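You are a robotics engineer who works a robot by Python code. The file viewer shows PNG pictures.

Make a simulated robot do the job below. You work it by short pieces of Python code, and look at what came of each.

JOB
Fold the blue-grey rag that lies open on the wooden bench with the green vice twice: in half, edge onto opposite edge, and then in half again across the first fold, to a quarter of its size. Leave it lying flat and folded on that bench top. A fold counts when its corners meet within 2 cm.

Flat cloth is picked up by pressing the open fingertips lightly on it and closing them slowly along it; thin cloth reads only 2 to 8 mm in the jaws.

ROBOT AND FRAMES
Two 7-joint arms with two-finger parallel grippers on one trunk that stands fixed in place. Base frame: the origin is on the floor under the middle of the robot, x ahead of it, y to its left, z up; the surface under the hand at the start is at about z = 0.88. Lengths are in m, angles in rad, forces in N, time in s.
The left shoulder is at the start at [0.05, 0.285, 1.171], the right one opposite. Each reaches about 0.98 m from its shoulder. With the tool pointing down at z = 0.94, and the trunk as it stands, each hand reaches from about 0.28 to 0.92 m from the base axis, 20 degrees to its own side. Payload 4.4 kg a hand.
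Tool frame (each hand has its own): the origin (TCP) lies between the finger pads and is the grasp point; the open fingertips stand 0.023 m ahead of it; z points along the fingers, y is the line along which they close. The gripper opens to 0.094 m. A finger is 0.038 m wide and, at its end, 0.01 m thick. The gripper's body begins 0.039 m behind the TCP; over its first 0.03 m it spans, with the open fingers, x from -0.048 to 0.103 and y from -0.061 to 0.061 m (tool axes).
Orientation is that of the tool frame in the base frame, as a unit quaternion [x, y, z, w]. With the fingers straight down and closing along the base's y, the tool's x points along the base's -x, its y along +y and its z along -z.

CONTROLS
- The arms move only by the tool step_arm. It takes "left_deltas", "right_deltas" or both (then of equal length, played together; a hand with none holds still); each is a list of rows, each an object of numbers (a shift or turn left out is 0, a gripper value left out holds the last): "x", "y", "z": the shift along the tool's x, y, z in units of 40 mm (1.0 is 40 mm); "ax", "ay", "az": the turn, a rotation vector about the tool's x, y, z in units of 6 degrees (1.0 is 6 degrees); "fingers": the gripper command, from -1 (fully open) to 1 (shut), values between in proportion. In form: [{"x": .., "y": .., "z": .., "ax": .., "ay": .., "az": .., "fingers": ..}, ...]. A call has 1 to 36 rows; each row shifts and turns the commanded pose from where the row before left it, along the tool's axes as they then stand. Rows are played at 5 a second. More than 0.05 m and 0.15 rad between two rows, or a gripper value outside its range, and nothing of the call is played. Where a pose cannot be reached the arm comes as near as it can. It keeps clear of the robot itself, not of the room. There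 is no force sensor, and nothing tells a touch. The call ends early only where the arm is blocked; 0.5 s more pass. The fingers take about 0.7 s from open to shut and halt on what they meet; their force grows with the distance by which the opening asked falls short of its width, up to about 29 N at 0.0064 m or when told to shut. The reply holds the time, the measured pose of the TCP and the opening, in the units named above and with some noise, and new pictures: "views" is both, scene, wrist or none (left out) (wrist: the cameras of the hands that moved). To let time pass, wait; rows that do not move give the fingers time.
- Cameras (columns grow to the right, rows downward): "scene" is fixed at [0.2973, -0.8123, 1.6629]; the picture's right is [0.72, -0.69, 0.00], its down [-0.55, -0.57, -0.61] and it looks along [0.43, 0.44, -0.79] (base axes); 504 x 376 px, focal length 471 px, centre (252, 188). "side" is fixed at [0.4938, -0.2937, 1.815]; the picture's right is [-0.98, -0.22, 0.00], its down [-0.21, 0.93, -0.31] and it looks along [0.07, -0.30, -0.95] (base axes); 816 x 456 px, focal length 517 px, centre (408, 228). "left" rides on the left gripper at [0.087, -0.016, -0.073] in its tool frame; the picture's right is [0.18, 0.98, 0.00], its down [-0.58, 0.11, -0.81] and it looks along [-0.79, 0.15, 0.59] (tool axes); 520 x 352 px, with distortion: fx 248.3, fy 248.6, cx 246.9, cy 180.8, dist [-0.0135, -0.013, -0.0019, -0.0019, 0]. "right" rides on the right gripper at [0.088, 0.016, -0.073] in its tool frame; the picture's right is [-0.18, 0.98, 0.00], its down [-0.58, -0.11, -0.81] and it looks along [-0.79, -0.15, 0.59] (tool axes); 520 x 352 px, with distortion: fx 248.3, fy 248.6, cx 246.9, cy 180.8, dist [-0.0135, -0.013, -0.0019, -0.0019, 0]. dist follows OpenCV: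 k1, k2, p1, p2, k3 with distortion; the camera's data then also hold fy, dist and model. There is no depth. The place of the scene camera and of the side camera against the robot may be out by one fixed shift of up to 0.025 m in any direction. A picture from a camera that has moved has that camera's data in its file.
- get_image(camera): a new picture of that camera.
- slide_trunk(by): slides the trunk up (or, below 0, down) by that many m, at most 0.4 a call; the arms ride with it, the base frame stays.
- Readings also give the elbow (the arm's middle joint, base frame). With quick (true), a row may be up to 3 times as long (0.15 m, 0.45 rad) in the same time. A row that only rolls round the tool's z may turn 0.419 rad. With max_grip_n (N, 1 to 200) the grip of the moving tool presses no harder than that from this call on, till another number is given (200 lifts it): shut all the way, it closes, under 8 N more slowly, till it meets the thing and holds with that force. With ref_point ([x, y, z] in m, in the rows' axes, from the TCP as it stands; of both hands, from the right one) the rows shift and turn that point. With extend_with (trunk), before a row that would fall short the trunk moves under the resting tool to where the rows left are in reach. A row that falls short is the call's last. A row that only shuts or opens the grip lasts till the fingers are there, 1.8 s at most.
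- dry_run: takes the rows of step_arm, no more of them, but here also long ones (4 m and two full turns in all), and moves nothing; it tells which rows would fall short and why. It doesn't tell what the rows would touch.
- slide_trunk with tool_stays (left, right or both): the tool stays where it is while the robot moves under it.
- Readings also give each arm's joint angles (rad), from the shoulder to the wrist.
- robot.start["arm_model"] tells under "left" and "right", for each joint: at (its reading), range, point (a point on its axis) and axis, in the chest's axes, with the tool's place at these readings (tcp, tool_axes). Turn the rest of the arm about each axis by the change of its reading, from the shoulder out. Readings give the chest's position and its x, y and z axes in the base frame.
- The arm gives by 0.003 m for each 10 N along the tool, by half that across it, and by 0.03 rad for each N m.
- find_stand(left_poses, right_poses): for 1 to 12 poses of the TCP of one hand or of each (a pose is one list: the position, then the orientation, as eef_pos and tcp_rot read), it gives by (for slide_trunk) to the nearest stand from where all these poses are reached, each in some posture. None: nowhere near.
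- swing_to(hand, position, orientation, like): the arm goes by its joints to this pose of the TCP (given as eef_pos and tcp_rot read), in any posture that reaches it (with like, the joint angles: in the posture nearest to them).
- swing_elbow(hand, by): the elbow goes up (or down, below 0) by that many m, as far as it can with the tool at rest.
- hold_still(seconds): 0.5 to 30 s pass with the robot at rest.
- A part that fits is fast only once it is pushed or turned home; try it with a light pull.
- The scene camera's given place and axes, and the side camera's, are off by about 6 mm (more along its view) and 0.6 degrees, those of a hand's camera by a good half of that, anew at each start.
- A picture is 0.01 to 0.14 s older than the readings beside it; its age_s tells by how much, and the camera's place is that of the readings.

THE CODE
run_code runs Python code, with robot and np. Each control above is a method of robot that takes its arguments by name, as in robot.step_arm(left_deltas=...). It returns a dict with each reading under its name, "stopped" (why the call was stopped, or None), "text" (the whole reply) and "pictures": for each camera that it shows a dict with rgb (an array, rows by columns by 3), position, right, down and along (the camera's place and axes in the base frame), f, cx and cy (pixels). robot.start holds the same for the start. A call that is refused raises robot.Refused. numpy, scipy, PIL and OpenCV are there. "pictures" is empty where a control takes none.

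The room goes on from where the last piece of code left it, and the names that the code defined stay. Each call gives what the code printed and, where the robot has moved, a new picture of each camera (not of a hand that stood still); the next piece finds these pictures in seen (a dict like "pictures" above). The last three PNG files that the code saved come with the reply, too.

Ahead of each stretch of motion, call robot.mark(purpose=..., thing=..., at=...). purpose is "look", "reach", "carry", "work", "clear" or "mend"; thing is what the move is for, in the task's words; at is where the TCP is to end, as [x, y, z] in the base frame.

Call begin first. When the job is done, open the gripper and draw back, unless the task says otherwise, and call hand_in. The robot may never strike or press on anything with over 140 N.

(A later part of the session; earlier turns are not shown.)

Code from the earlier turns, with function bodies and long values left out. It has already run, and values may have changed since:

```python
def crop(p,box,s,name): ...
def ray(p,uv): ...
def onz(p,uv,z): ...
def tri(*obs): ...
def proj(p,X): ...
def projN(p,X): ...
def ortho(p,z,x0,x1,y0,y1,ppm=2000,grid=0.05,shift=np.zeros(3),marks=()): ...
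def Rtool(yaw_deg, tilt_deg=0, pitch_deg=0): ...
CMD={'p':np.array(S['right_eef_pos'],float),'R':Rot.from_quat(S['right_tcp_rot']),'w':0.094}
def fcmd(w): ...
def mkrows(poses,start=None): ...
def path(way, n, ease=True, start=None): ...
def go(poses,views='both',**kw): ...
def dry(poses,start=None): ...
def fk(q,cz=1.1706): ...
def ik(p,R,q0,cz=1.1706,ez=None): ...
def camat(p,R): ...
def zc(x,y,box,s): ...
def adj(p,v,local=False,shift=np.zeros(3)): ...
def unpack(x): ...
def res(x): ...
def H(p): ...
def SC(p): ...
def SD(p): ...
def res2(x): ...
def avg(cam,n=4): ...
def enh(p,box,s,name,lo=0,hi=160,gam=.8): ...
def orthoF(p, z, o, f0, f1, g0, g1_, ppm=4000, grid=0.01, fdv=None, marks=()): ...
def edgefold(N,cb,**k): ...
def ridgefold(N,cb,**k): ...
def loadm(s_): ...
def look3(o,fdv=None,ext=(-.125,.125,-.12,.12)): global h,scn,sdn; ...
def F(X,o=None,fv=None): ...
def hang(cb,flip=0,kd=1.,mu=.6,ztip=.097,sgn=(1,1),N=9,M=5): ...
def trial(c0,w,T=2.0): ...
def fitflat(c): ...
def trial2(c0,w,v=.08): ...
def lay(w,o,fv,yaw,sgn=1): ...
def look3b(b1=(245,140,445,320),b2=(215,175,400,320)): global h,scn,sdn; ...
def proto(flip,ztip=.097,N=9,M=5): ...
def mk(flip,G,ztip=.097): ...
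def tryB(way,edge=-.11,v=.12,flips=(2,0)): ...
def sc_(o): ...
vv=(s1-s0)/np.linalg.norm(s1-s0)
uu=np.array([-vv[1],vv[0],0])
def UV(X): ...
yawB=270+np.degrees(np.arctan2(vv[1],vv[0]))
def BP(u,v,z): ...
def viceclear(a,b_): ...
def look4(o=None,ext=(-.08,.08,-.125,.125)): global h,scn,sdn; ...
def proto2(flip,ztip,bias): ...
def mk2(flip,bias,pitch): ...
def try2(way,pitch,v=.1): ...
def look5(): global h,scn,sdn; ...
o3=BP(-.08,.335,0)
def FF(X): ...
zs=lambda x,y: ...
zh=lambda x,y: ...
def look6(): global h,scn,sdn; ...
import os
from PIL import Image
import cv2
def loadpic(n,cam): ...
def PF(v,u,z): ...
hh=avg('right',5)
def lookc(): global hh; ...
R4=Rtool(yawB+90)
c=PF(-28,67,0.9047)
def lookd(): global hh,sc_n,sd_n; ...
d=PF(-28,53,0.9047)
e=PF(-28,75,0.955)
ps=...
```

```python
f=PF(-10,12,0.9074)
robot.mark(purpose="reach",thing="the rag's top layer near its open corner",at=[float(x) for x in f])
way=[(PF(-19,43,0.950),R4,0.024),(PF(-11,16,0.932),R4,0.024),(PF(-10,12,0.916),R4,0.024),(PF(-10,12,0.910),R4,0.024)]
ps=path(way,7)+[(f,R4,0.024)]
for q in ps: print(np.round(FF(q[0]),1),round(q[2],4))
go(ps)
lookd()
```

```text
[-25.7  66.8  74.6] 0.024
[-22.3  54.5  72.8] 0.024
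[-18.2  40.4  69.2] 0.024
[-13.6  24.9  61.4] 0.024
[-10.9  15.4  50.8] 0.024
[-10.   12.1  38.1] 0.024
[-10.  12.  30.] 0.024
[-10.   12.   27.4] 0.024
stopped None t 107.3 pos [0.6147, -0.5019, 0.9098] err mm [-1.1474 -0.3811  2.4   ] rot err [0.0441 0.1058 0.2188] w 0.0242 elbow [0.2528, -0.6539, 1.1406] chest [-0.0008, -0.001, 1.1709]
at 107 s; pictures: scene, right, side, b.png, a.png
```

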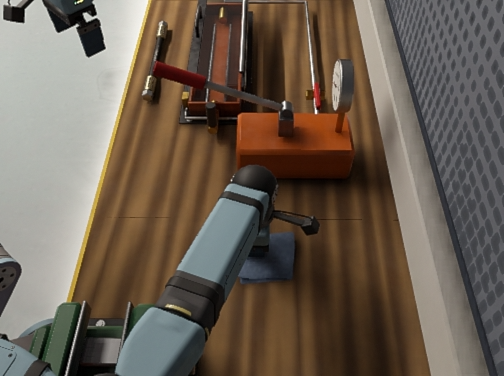

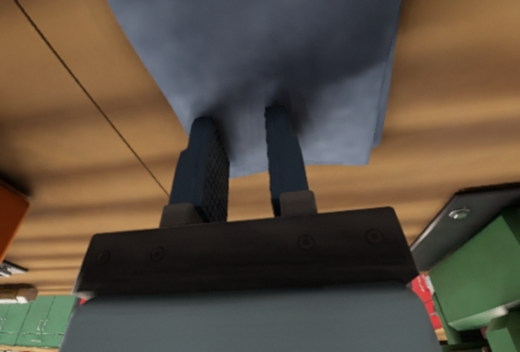

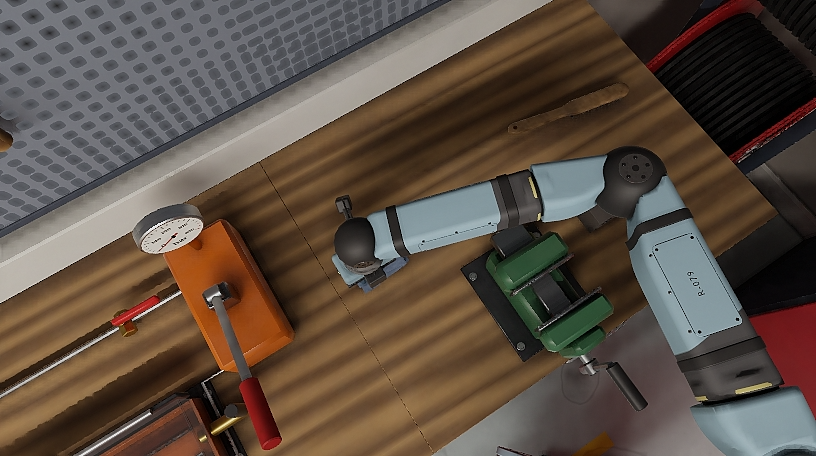

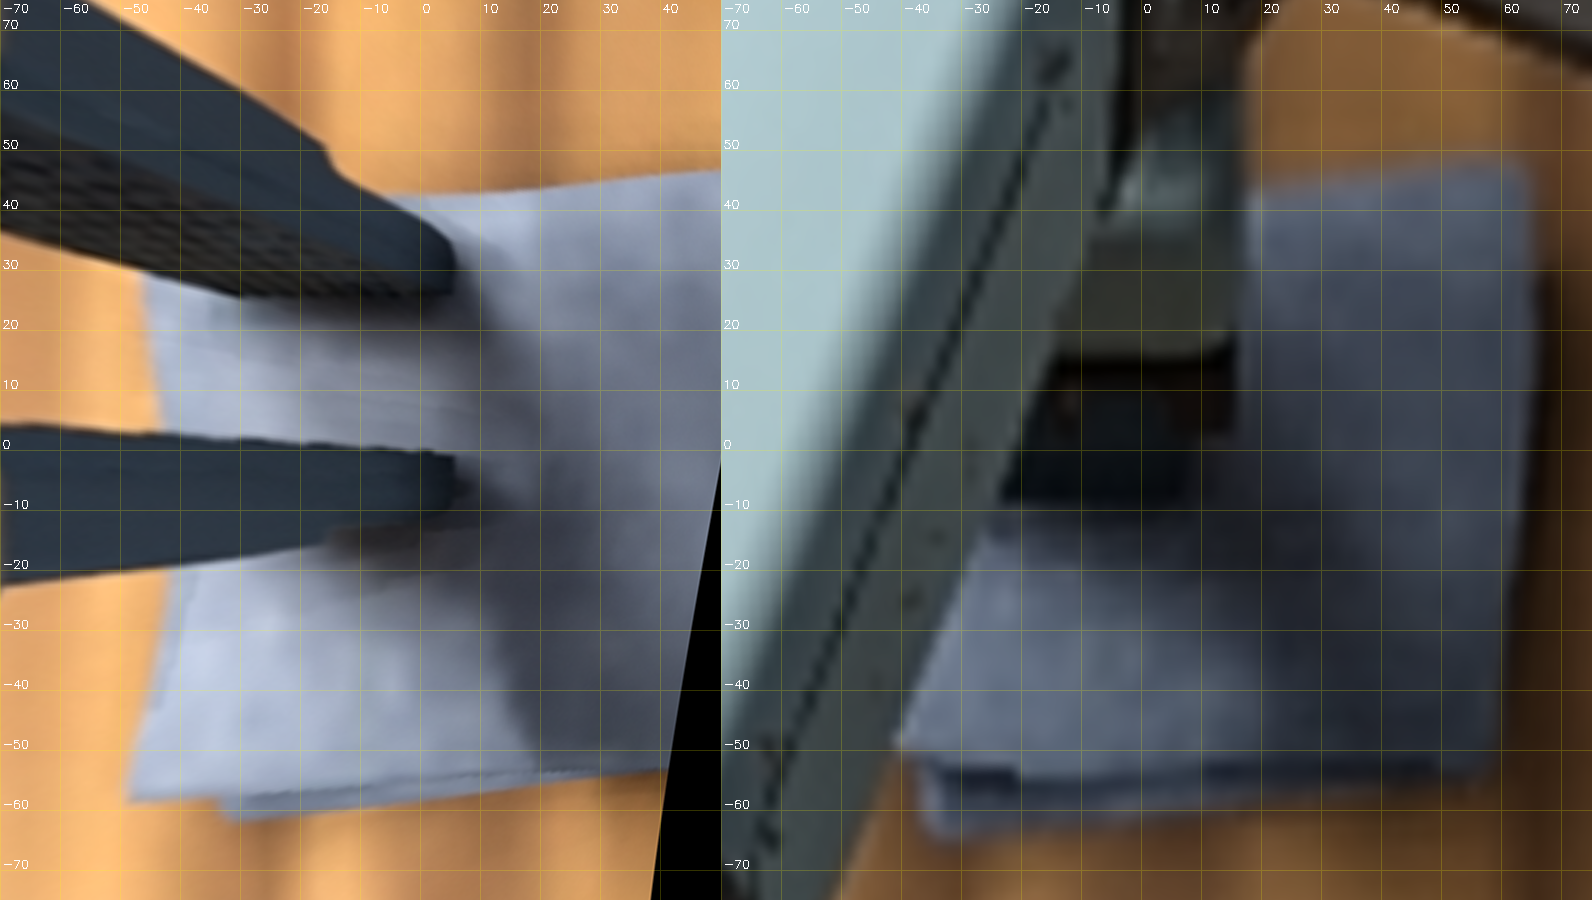

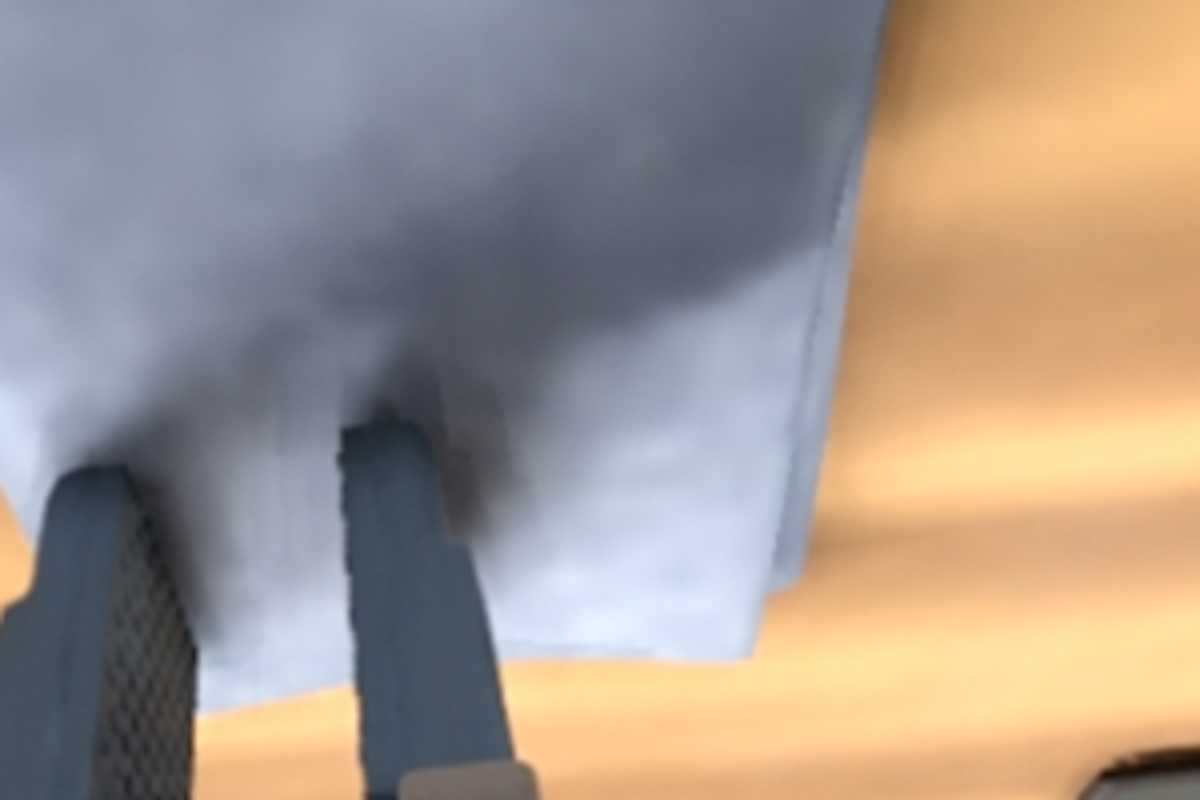

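```python
from scipy.spatial.transform import Rotation as Rot
piv=PF(56,-52,0.9088); f0=PF(-10,12,0.9088)
def about(th):
    Q=Rot.from_rotvec([0,0,np.radians(th)]); return (piv+Q.apply(f0-piv),Q*R4,0.024)
ps=[about(t) for t in (0.3,1.2,2.2,3.2,4.0,4.6)]
print(np.round(FF(ps[-1][0]),1))
robot.mark(purpose="work",thing="smooth the rag's top corner onto the others",at=[float(x) for x in ps[-1][0]])
go(ps)
lookd()
```

```text
[-14.9   6.5  28.8]
stopped None t 108.8 pos [0.6078, -0.5026, 0.9103] err mm [-0.6783 -0.6992  1.5   ] rot err [ 0.0398  0.1075 -0.12  ] w 0.0242 elbow [0.2478, -0.6542, 1.1417] chest [-0.0006, -0.0012, 1.1708]
at 109 s; pictures: scene, right, side, b.png, a.png
```

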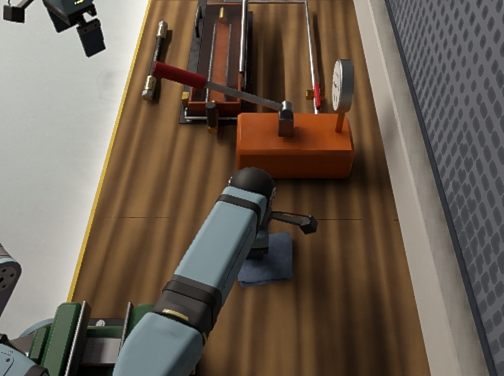

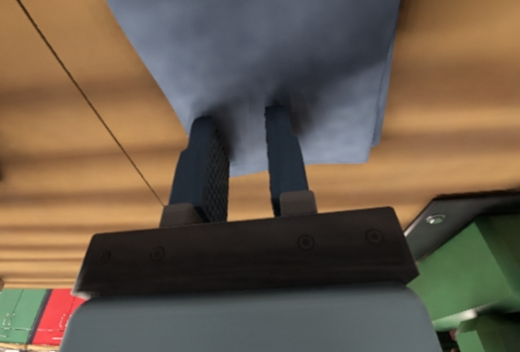

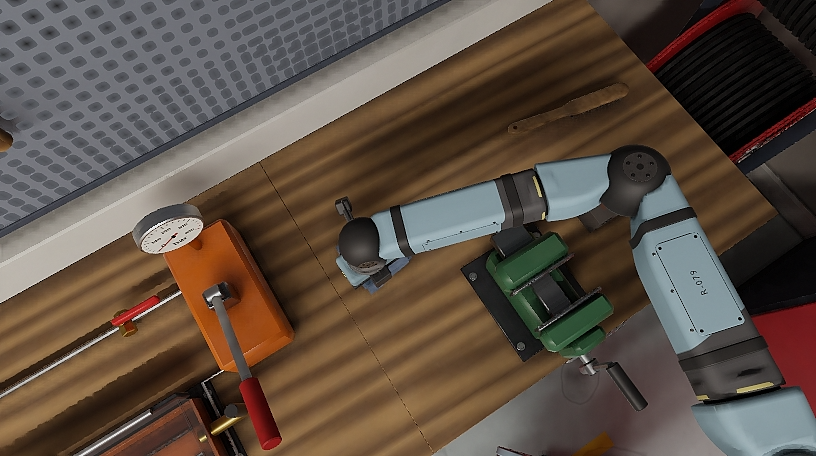

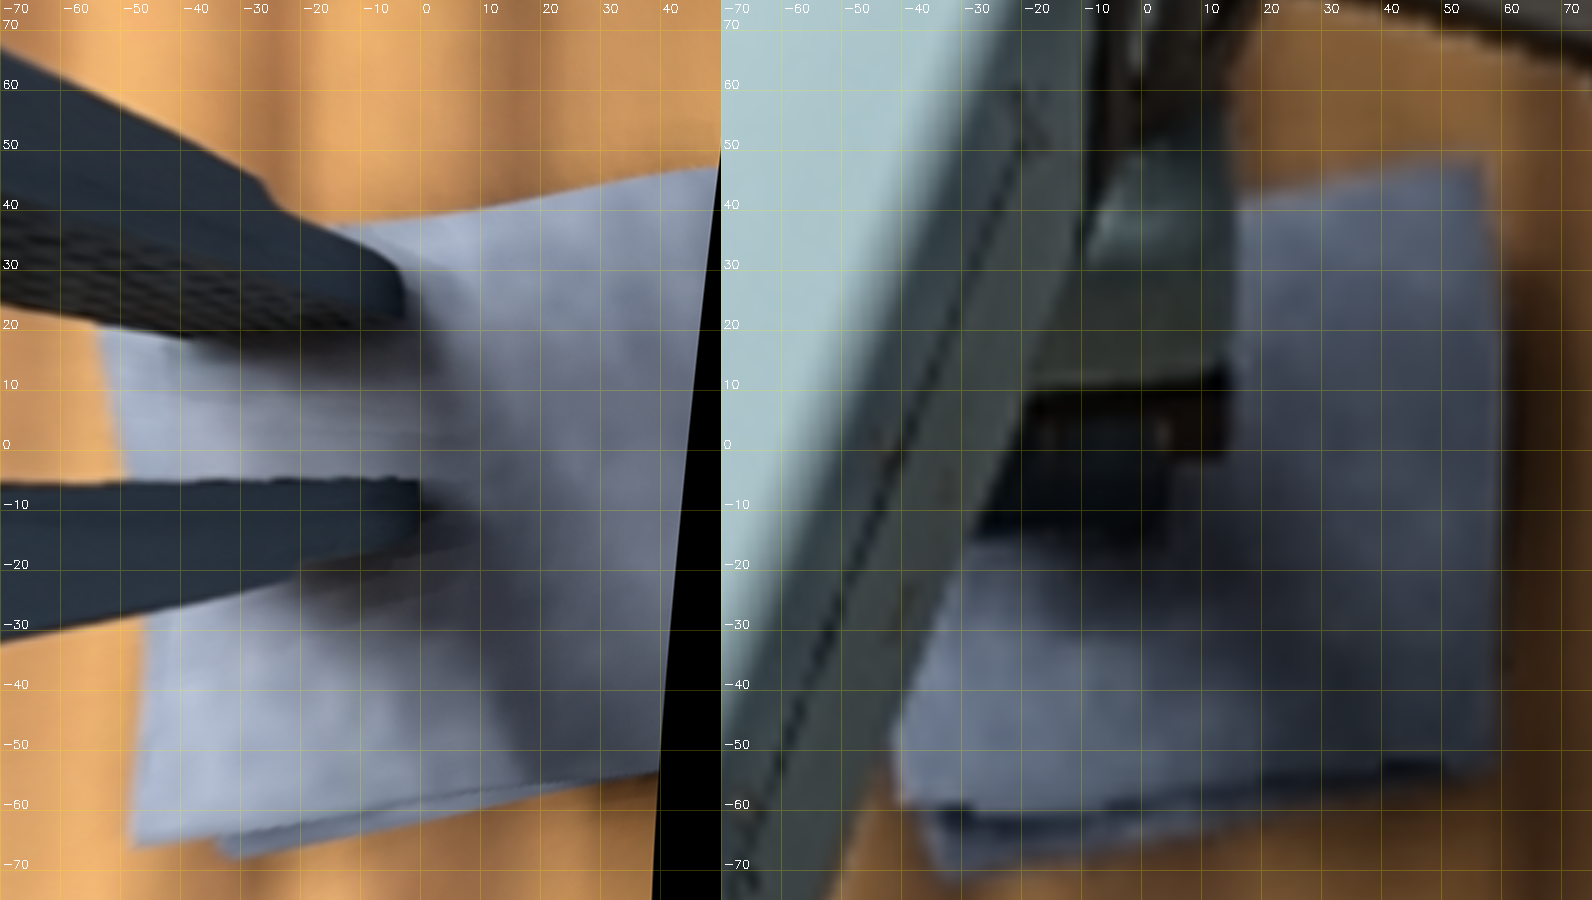

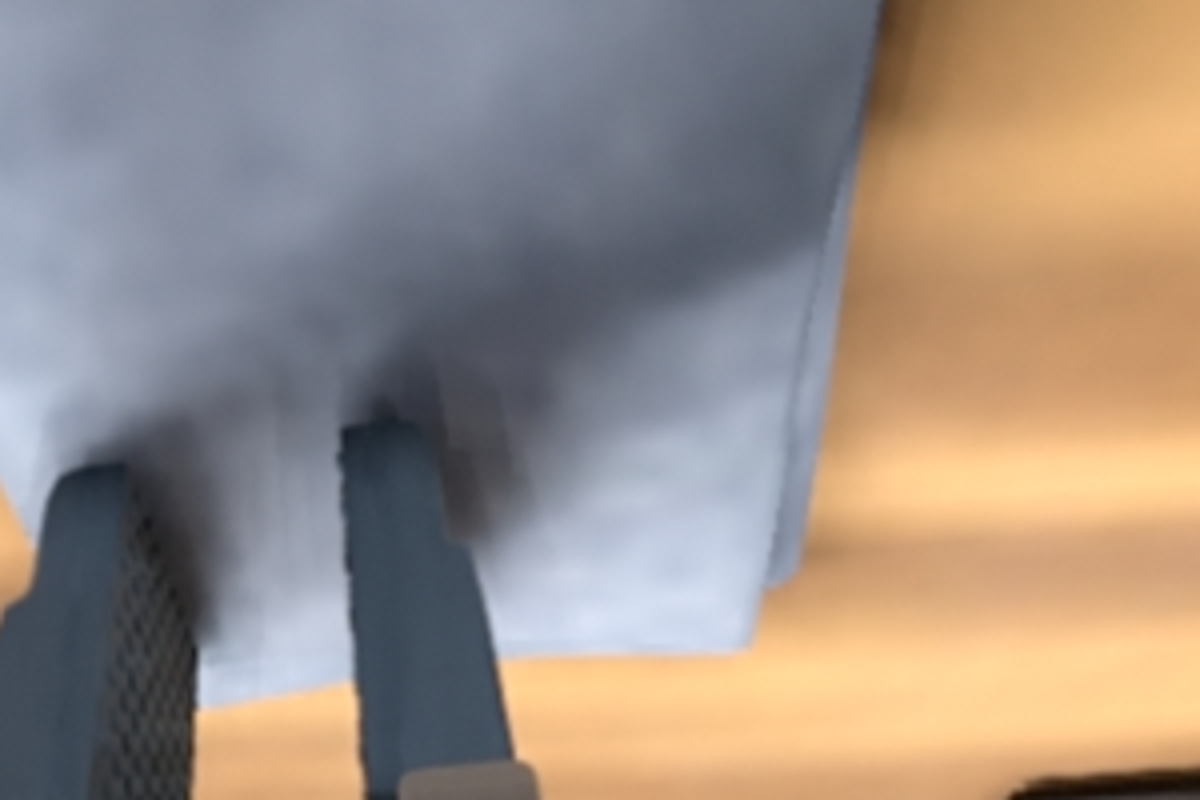

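```python
R6=CMD['R']; g_=CMD['p'].copy(); g_[2]=0.965
robot.mark(purpose="clear",thing="the folded rag",at=[float(x) for x in g_])
go(path([(g_,R6,0.024)],4))
def looke(n=10):
    global hh,sc_n,sd_n
    hh=avg('right',5); sc_n=avg('scene',6); sd_n=avg('side',n)
    a1=orthoF(SD(sd_n),0.883,o3,-0.07,0.0,-0.085,0.06,7000,0.01,fdv=vv)
    a2=orthoF(H(hh),0.883,o3,-0.07,0.0,-0.085,0.06,7000,0.01,fdv=vv)
    a3=orthoF(SC(sc_n),0.883,o3,-0.07,0.0,-0.085,0.06,7000,0.01,fdv=vv)
    Image.fromarray(np.hstack([np.array(x) for x in (a1,a2,a3)])).save('b.png')
    enh(sd_n,(335,230,425,305),12,'a.png')
looke()
```

```text
stopped None t 109.9 pos [0.6074, -0.5013, 0.9671] err mm [-1.0783  0.6008  2.1   ] rot err [ 0.0398  0.1075 -0.12  ] w 0.0242 elbow [0.2401, -0.6595, 1.156] chest [-0.0005, -0.0012, 1.1708]
at 110 s; pictures: scene, right, side, b.png, a.png
```

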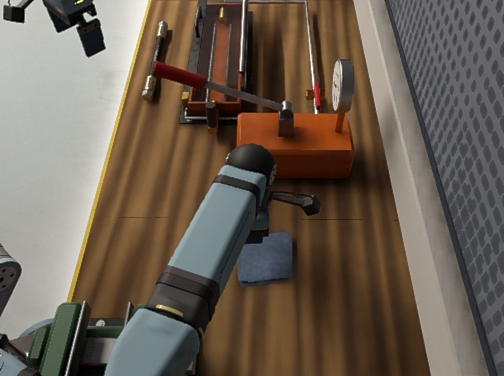

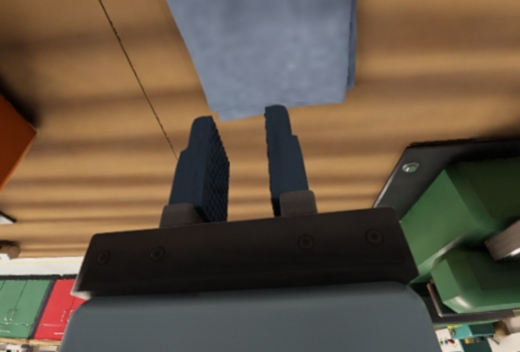

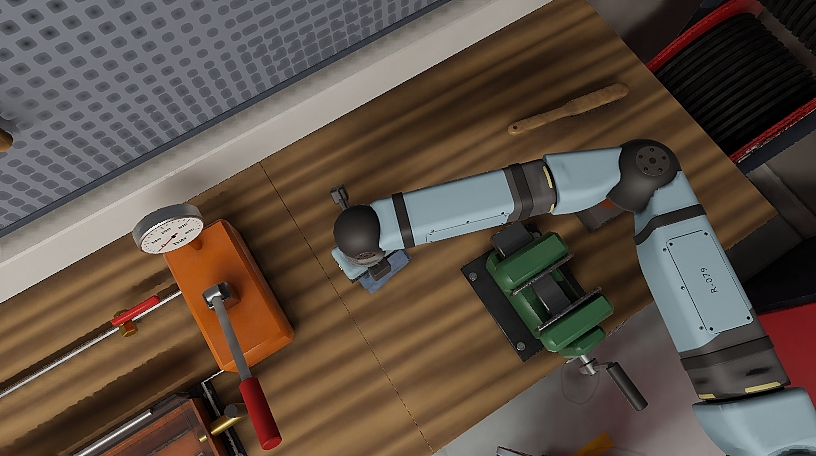

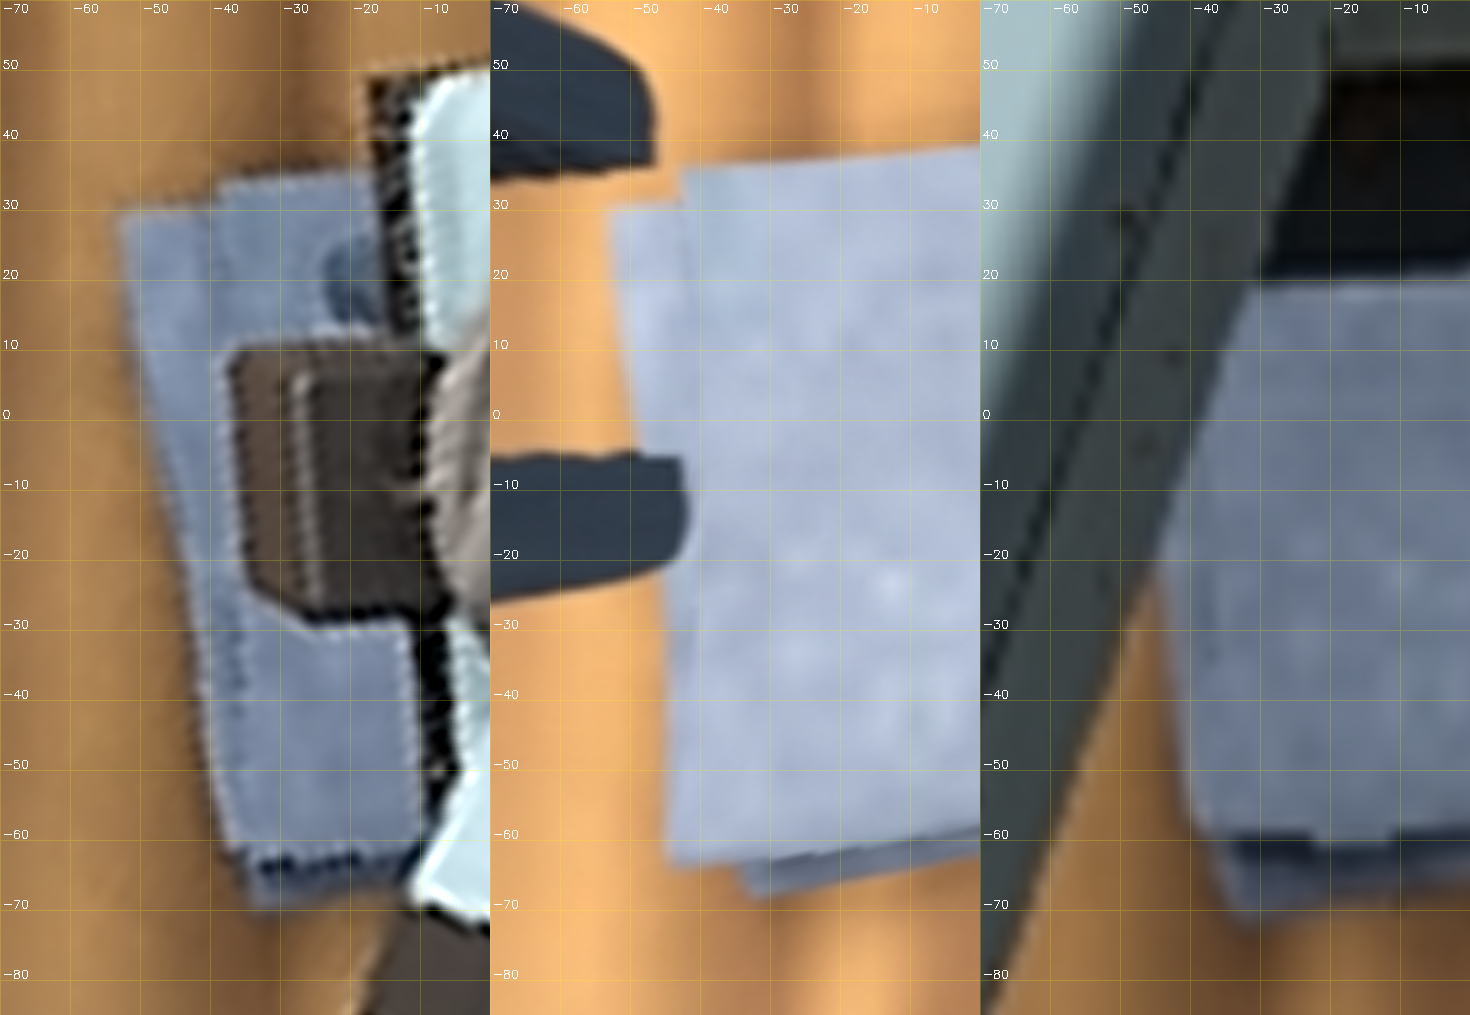

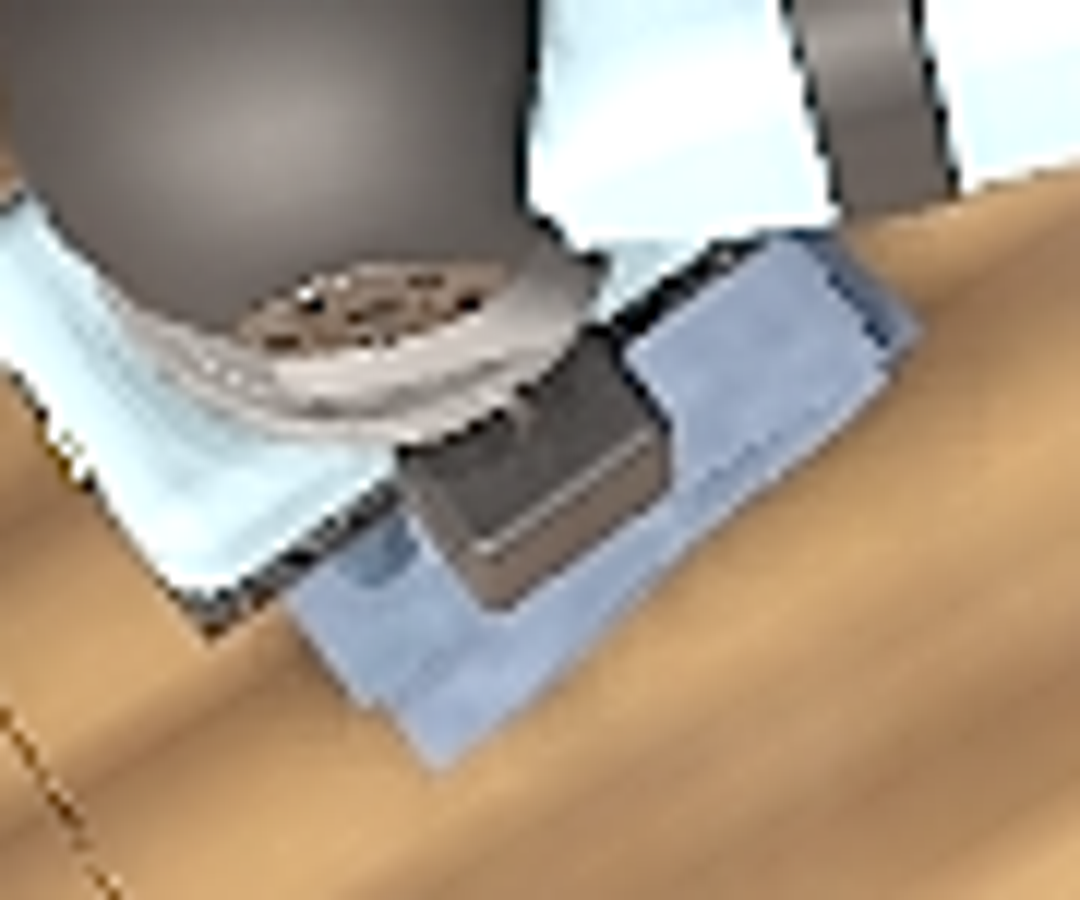

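```python
fin=PF(-240,5,1.075)
way=[(PF(-50,6,1.01),R6,0.05),(PF(-150,5,1.06),R6,0.085),(fin,R6,0.094)]
ps=path(way,11)
for q in ps: print(np.round(FF(q[0]),1),round(q[2],4))
dry(ps)
```

```text
[-22.    6.4  96.7] 0.03
[-33.5   6.2 112.9] 0.0388
[-49.9   6.  129.9] 0.0499
[-71.7   5.7 145.7] 0.0587
[-98.5   5.4 160.7] 0.068
[-127.6    5.1  173.1] 0.0777
[-156.1    5.   181.5] 0.0856
[-182.9    4.9  187.6] 0.0884
[-207.     4.9  191.9] 0.0908
[-226.6    5.   194.2] 0.0927
[-240.    5.  195.] 0.094
every row is in reach
at 110 s; pictures: scene, side
```

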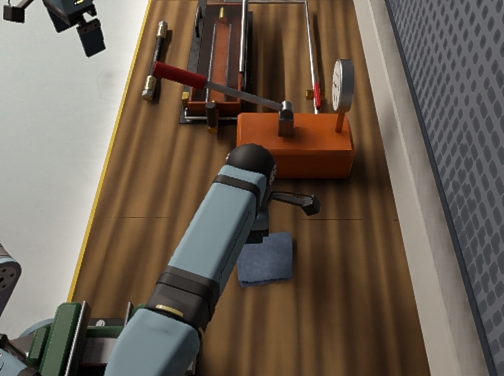

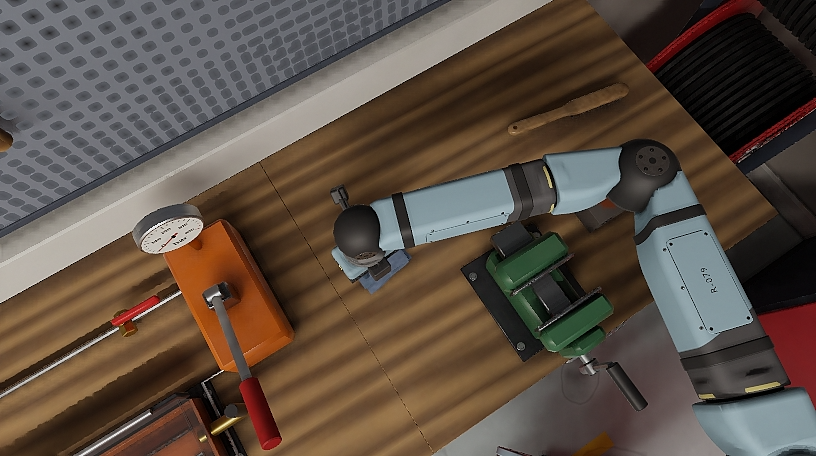

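```python
ws=[0.032,0.043,0.055,0.068,0.081,0.094]+[0.094]*5
ps=[(q[0],q[1],w) for q,w in zip(ps,ws)]
robot.mark(purpose="clear",thing="the folded rag",at=[float(x) for x in fin])
go(ps)
sdA=avg('side',12); scA=avg('scene',8)
a1=orthoF(SD(sdA),0.883,o3,-0.07,0.085,-0.085,0.085,5500,0.01,fdv=vv)
a3=orthoF(SC(scA),0.883,o3,-0.07,0.085,-0.085,0.085,5500,0.01,fdv=vv)
Image.fromarray(np.hstack([np.array(x) for x in (a1,a3)])).save('b.png')
enh(sdA,(325,212,420,302),11,'a.png')
```

```text
stopped None t 112.5 pos [0.449, -0.3433, 1.0746] err mm [ 0.1441 -0.0936 -0.4   ] rot err [0.2546 0.0279 0.095 ] w 0.0938 elbow [0.2216, -0.6677, 1.1885] chest [-0.0, -0.0005, 1.1732]
at 113 s; pictures: scene, right, side, b.png, a.png
```

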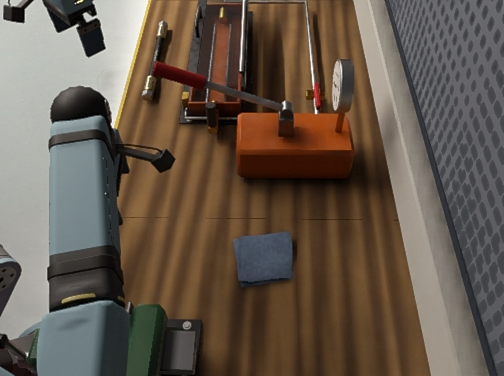

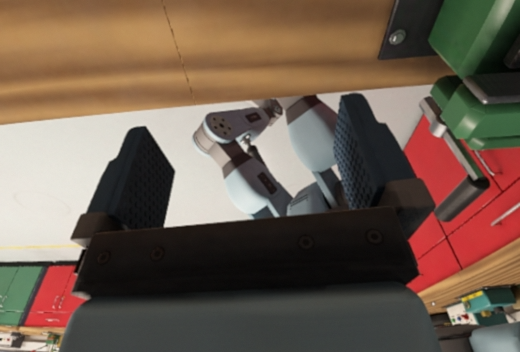

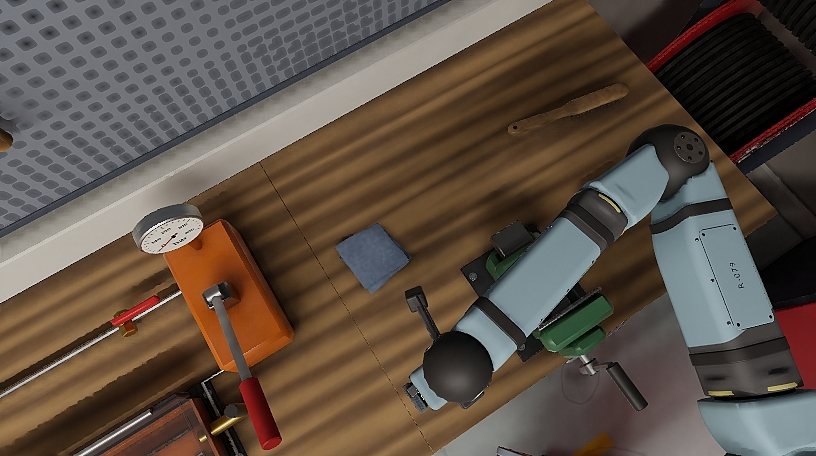

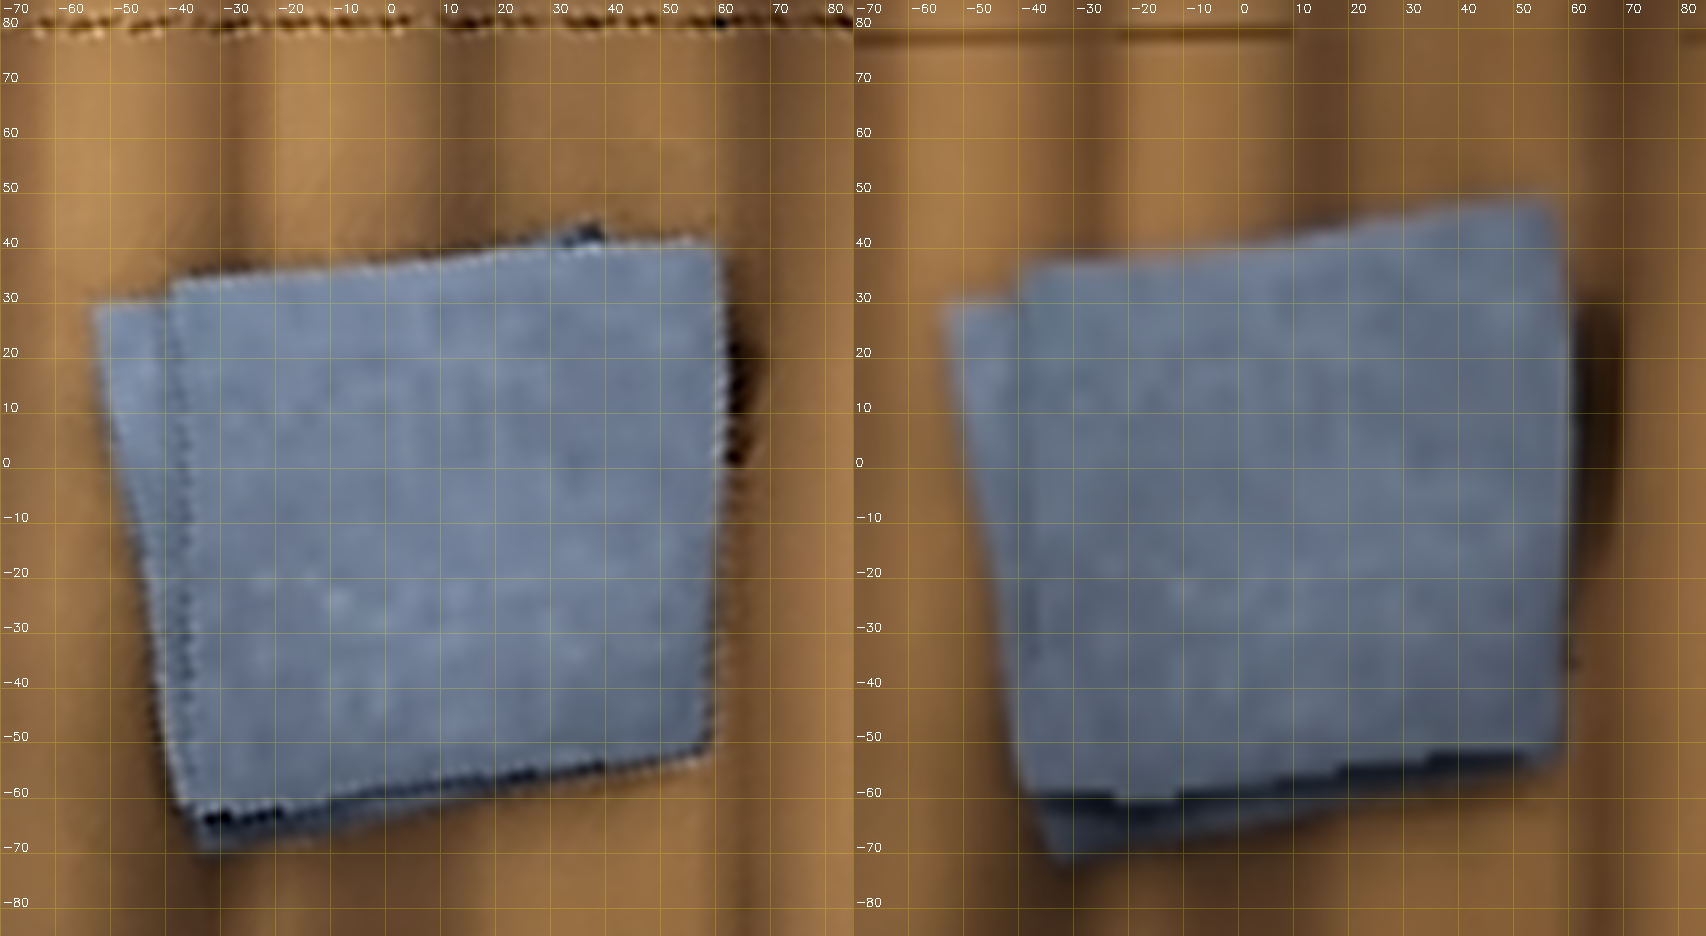

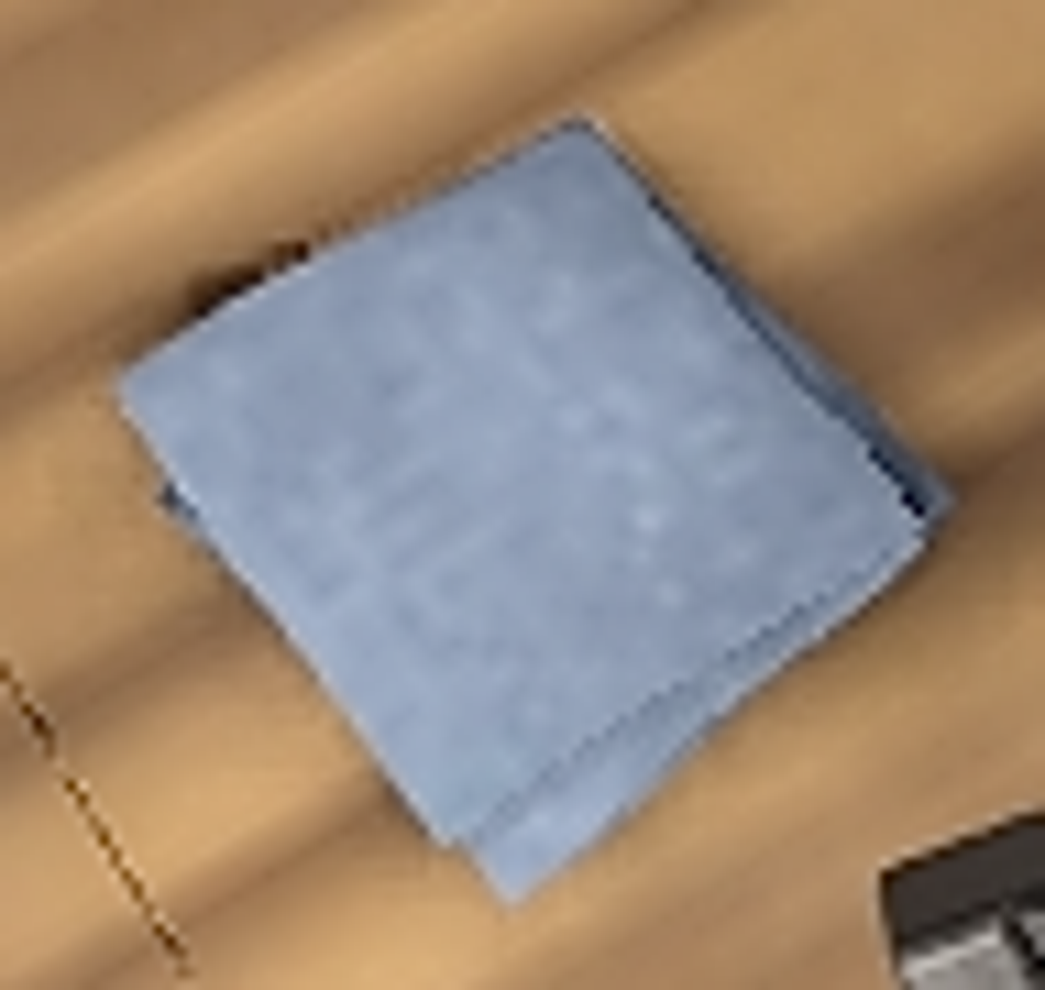

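```python
L=avg('left',8)
print(proj(L,PF(-40,30,0.883)))
Image.fromarray(L['rgb'].astype(np.uint8)).resize((1040,704),Image.BICUBIC).save('a.png')
enh(sdA,(130,190,330,456),4,'b.png')
enh(scA,(140,40,370,200),5,'c.png')
```

```text
[-63.6058 -30.2824]
at 113 s; pictures: a.png, b.png, c.png
```

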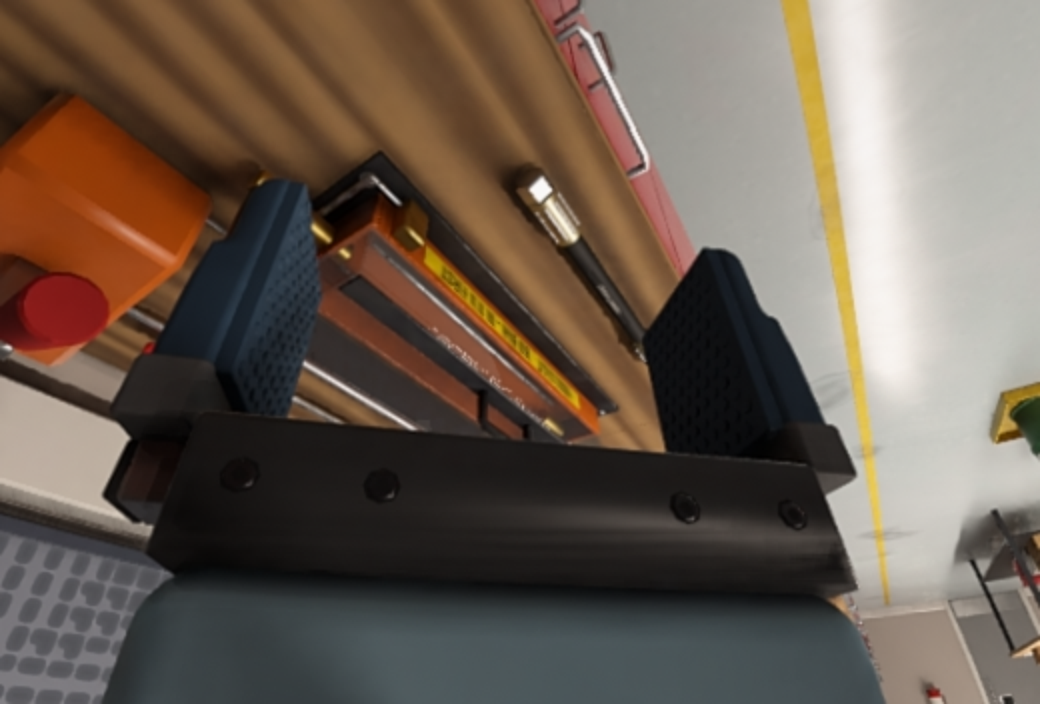

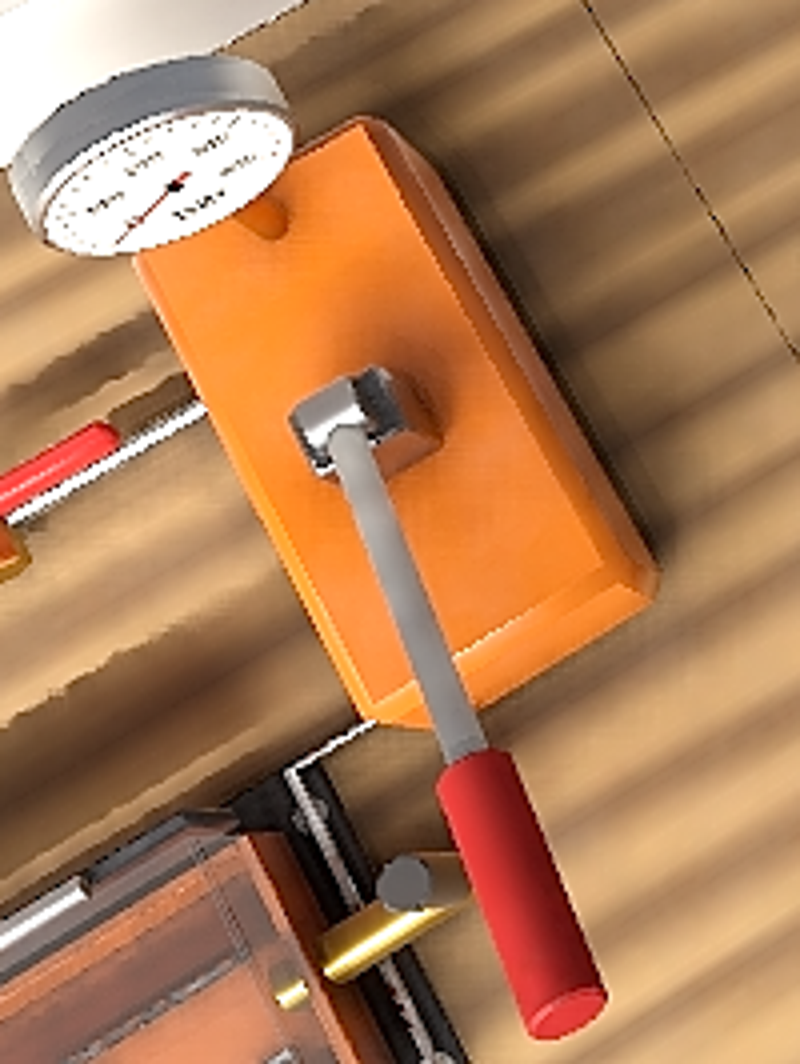

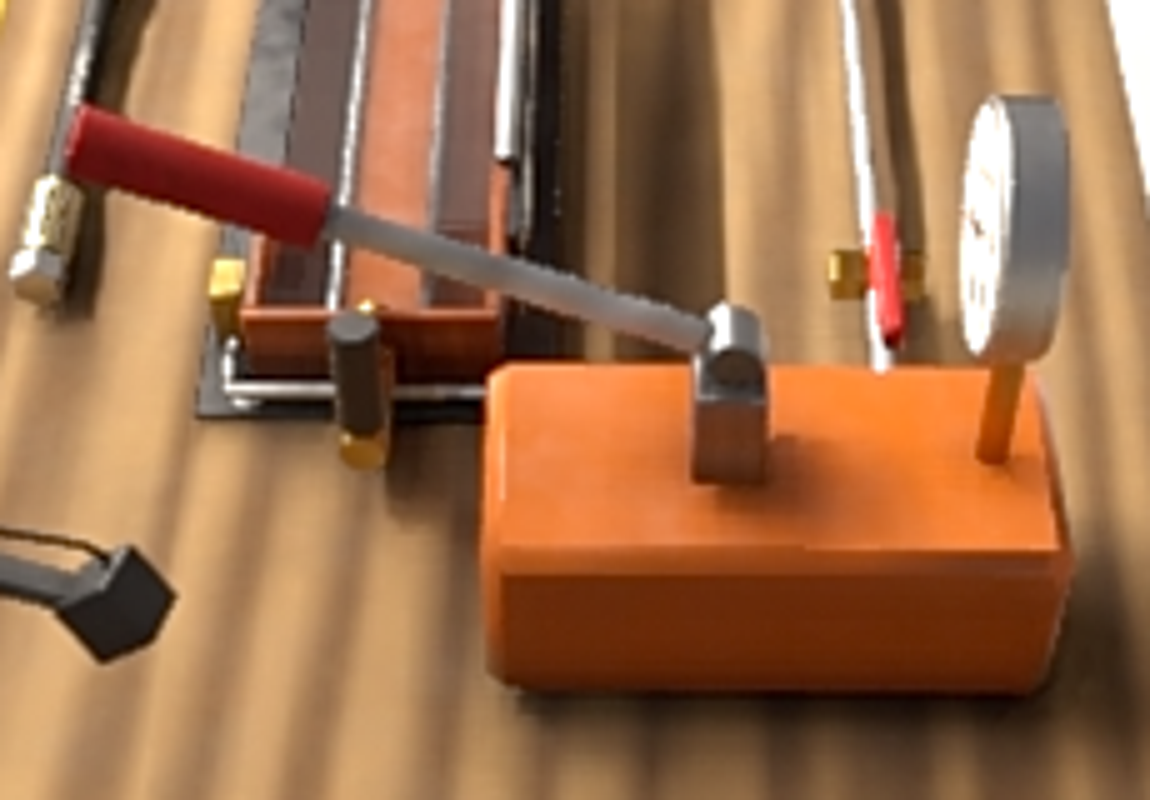

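```python
def sdp(x,y): return (130+x/4-0.5,190+y/4-0.5)
def scp(x,y): return (140+x/5-0.5,40+y/5-0.5)
for nm,a_,b_ in [('top front near',(603,562),(502,548)),('top back near',(362,122),(1058,550)),('lever end',(568,1012),(78,143)),('grip start',(478,765),(320,215)),('pivot',(335,405),(733,335))]:
    X=tri((SD(sdA),sdp(*a_)),(SC(scA),scp(*b_)))
    X=X[0] if isinstance(X,tuple) else X
    print(nm,np.round(FF(X)))
print('bottom near',np.round(FF(onz(SC(scA),scp(515,690),0.88))),np.round(FF(onz(SC(scA),scp(1035,692),0.88))))
R7=Rtool(yawB+180+4,0,-12)
print(np.round(R7.as_matrix()[:,0]@np.array([vv,uu,[0,0,1]]).T,2))
lk=PF(-5,45,0.935)
way=[(PF(-150,10,1.04),Rtool(yawB+125),0.094),(PF(-50,30,0.98),Rtool(yawB+170,0,-6),0.094),(lk,R7,0.094)]
ps=path(way,16)
dry(ps)
```

```text
top front near [-43. 187.  90.]
top back near [178. 187.  93.]
lever end [-195.  238.  248.]
grip start [-109.  235.  218.]
pivot [ 47. 235. 162.]
bottom near [-40. 186.  -0.] [183. 190.   0.]
[-0.07  0.98 -0.21]
right hand would fall short: row 11, 12, 13, 14, 15, 16 (row 11: joint 7 at its end (1 is at the shoulder); short by 0.007 m and 0.052 rad; another posture of the arm reaches the last pose; with extend_with the robot looks for a place from which the rows are in reach)
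at 113 s; pictures: scene, side
```

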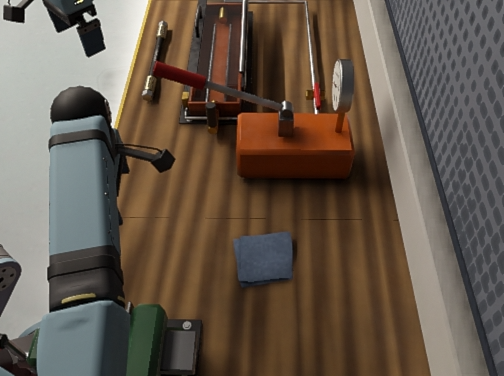

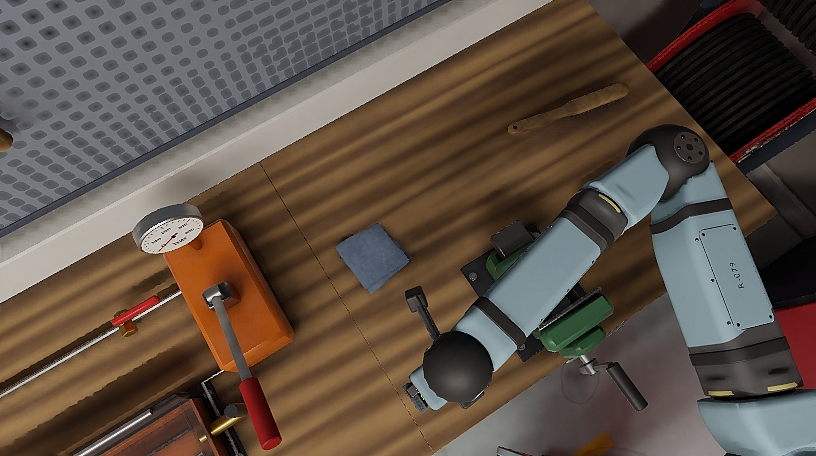

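```python
def ids(cam): return sorted(int(f.split('_')[0]) for f in os.listdir('pics') if f.endswith(f'_{cam}.json'))
S=[n for n in ids('side') if n>=307]; print(S)
# group consecutive identical-state pictures by their content
grp=[];prev=None
for n in S:
    d=loadpic(n,'side'); g=d['rgb'].astype(float)
    if prev is not None and (np.abs(cv2.blur(g,(5,5))-cv2.blur(prev,(5,5))).max(axis=2)>40).sum()<30: grp[-1].append(n)
    else: grp.append([n])
    prev=g
print(grp)
def avgpics(ns,cam):
    d=loadpic(ns[0],cam); d['rgb']=np.mean([loadpic(n,cam)['rgb'] for n in ns],axis=0).round().astype(np.uint8); return d
tiles=[]
for gq in grp:
    d=avgpics(gq,'side')
    im=np.array(orthoF(SD(d),0.883,o3,0.0,0.08,0.015,0.06,7000,0.01,fdv=vv)).copy()
    cv2.putText(im,str(gq[0]),(250,50),cv2.FONT_HERSHEY_SIMPLEX,1,(255,255,255),2); tiles.append(im)
while len(tiles)%3: tiles.append(tiles[0]*0)
Image.fromarray(np.vstack([np.hstack(tiles[i:i+3]) for i in range(0,len(tiles),3)])).save('a.png')
```

```text
[307, 312, 313, 314, 315, 316, 317, 327, 328, 329, 330, 331, 335, 340, 341, 342, 343, 344, 348, 349, 350, 351, 352, 353, 354, 355, 356, 364, 371, 383, 396, 397, 398, 399, 400, 401, 414, 415, 416, 417, 418, 419, 432, 433, 434, 435, 436, 437, 450, 451, 452, 453, 454, 455, 468, 469, 470, 471, 472, 473, 486, 487, 488, 489, 490, 491, 492, 493, 494, 495, 496, 498, 500, 501, 502, 503, 504, 505, 506, 507, 508, 509, 510, 511, 520, 530]
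[[307, 312, 313, 314, 315, 316, 317], [327, 328, 329, 330, 331, 335], [340, 341, 342, 343, 344, 348, 349, 350, 351, 352, 353, 354, 355, 356, 364], [371], [383], [396, 397, 398, 399, 400, 401], [414, 415, 416, 417, 418, 419], [432, 433, 434, 435, 436, 437], [450, 451, 452, 453, 454, 455], [468, 469, 470, 471, 472, 473], [486, 487, 488, 489, 490, 491, 492, 493, 494, 495, 496, 498], [500, 501, 502, 503, 504, 505, 506, 507, 508, 509, 510, 511, 520, 530]]
at 113 s; pictures: a.png
```

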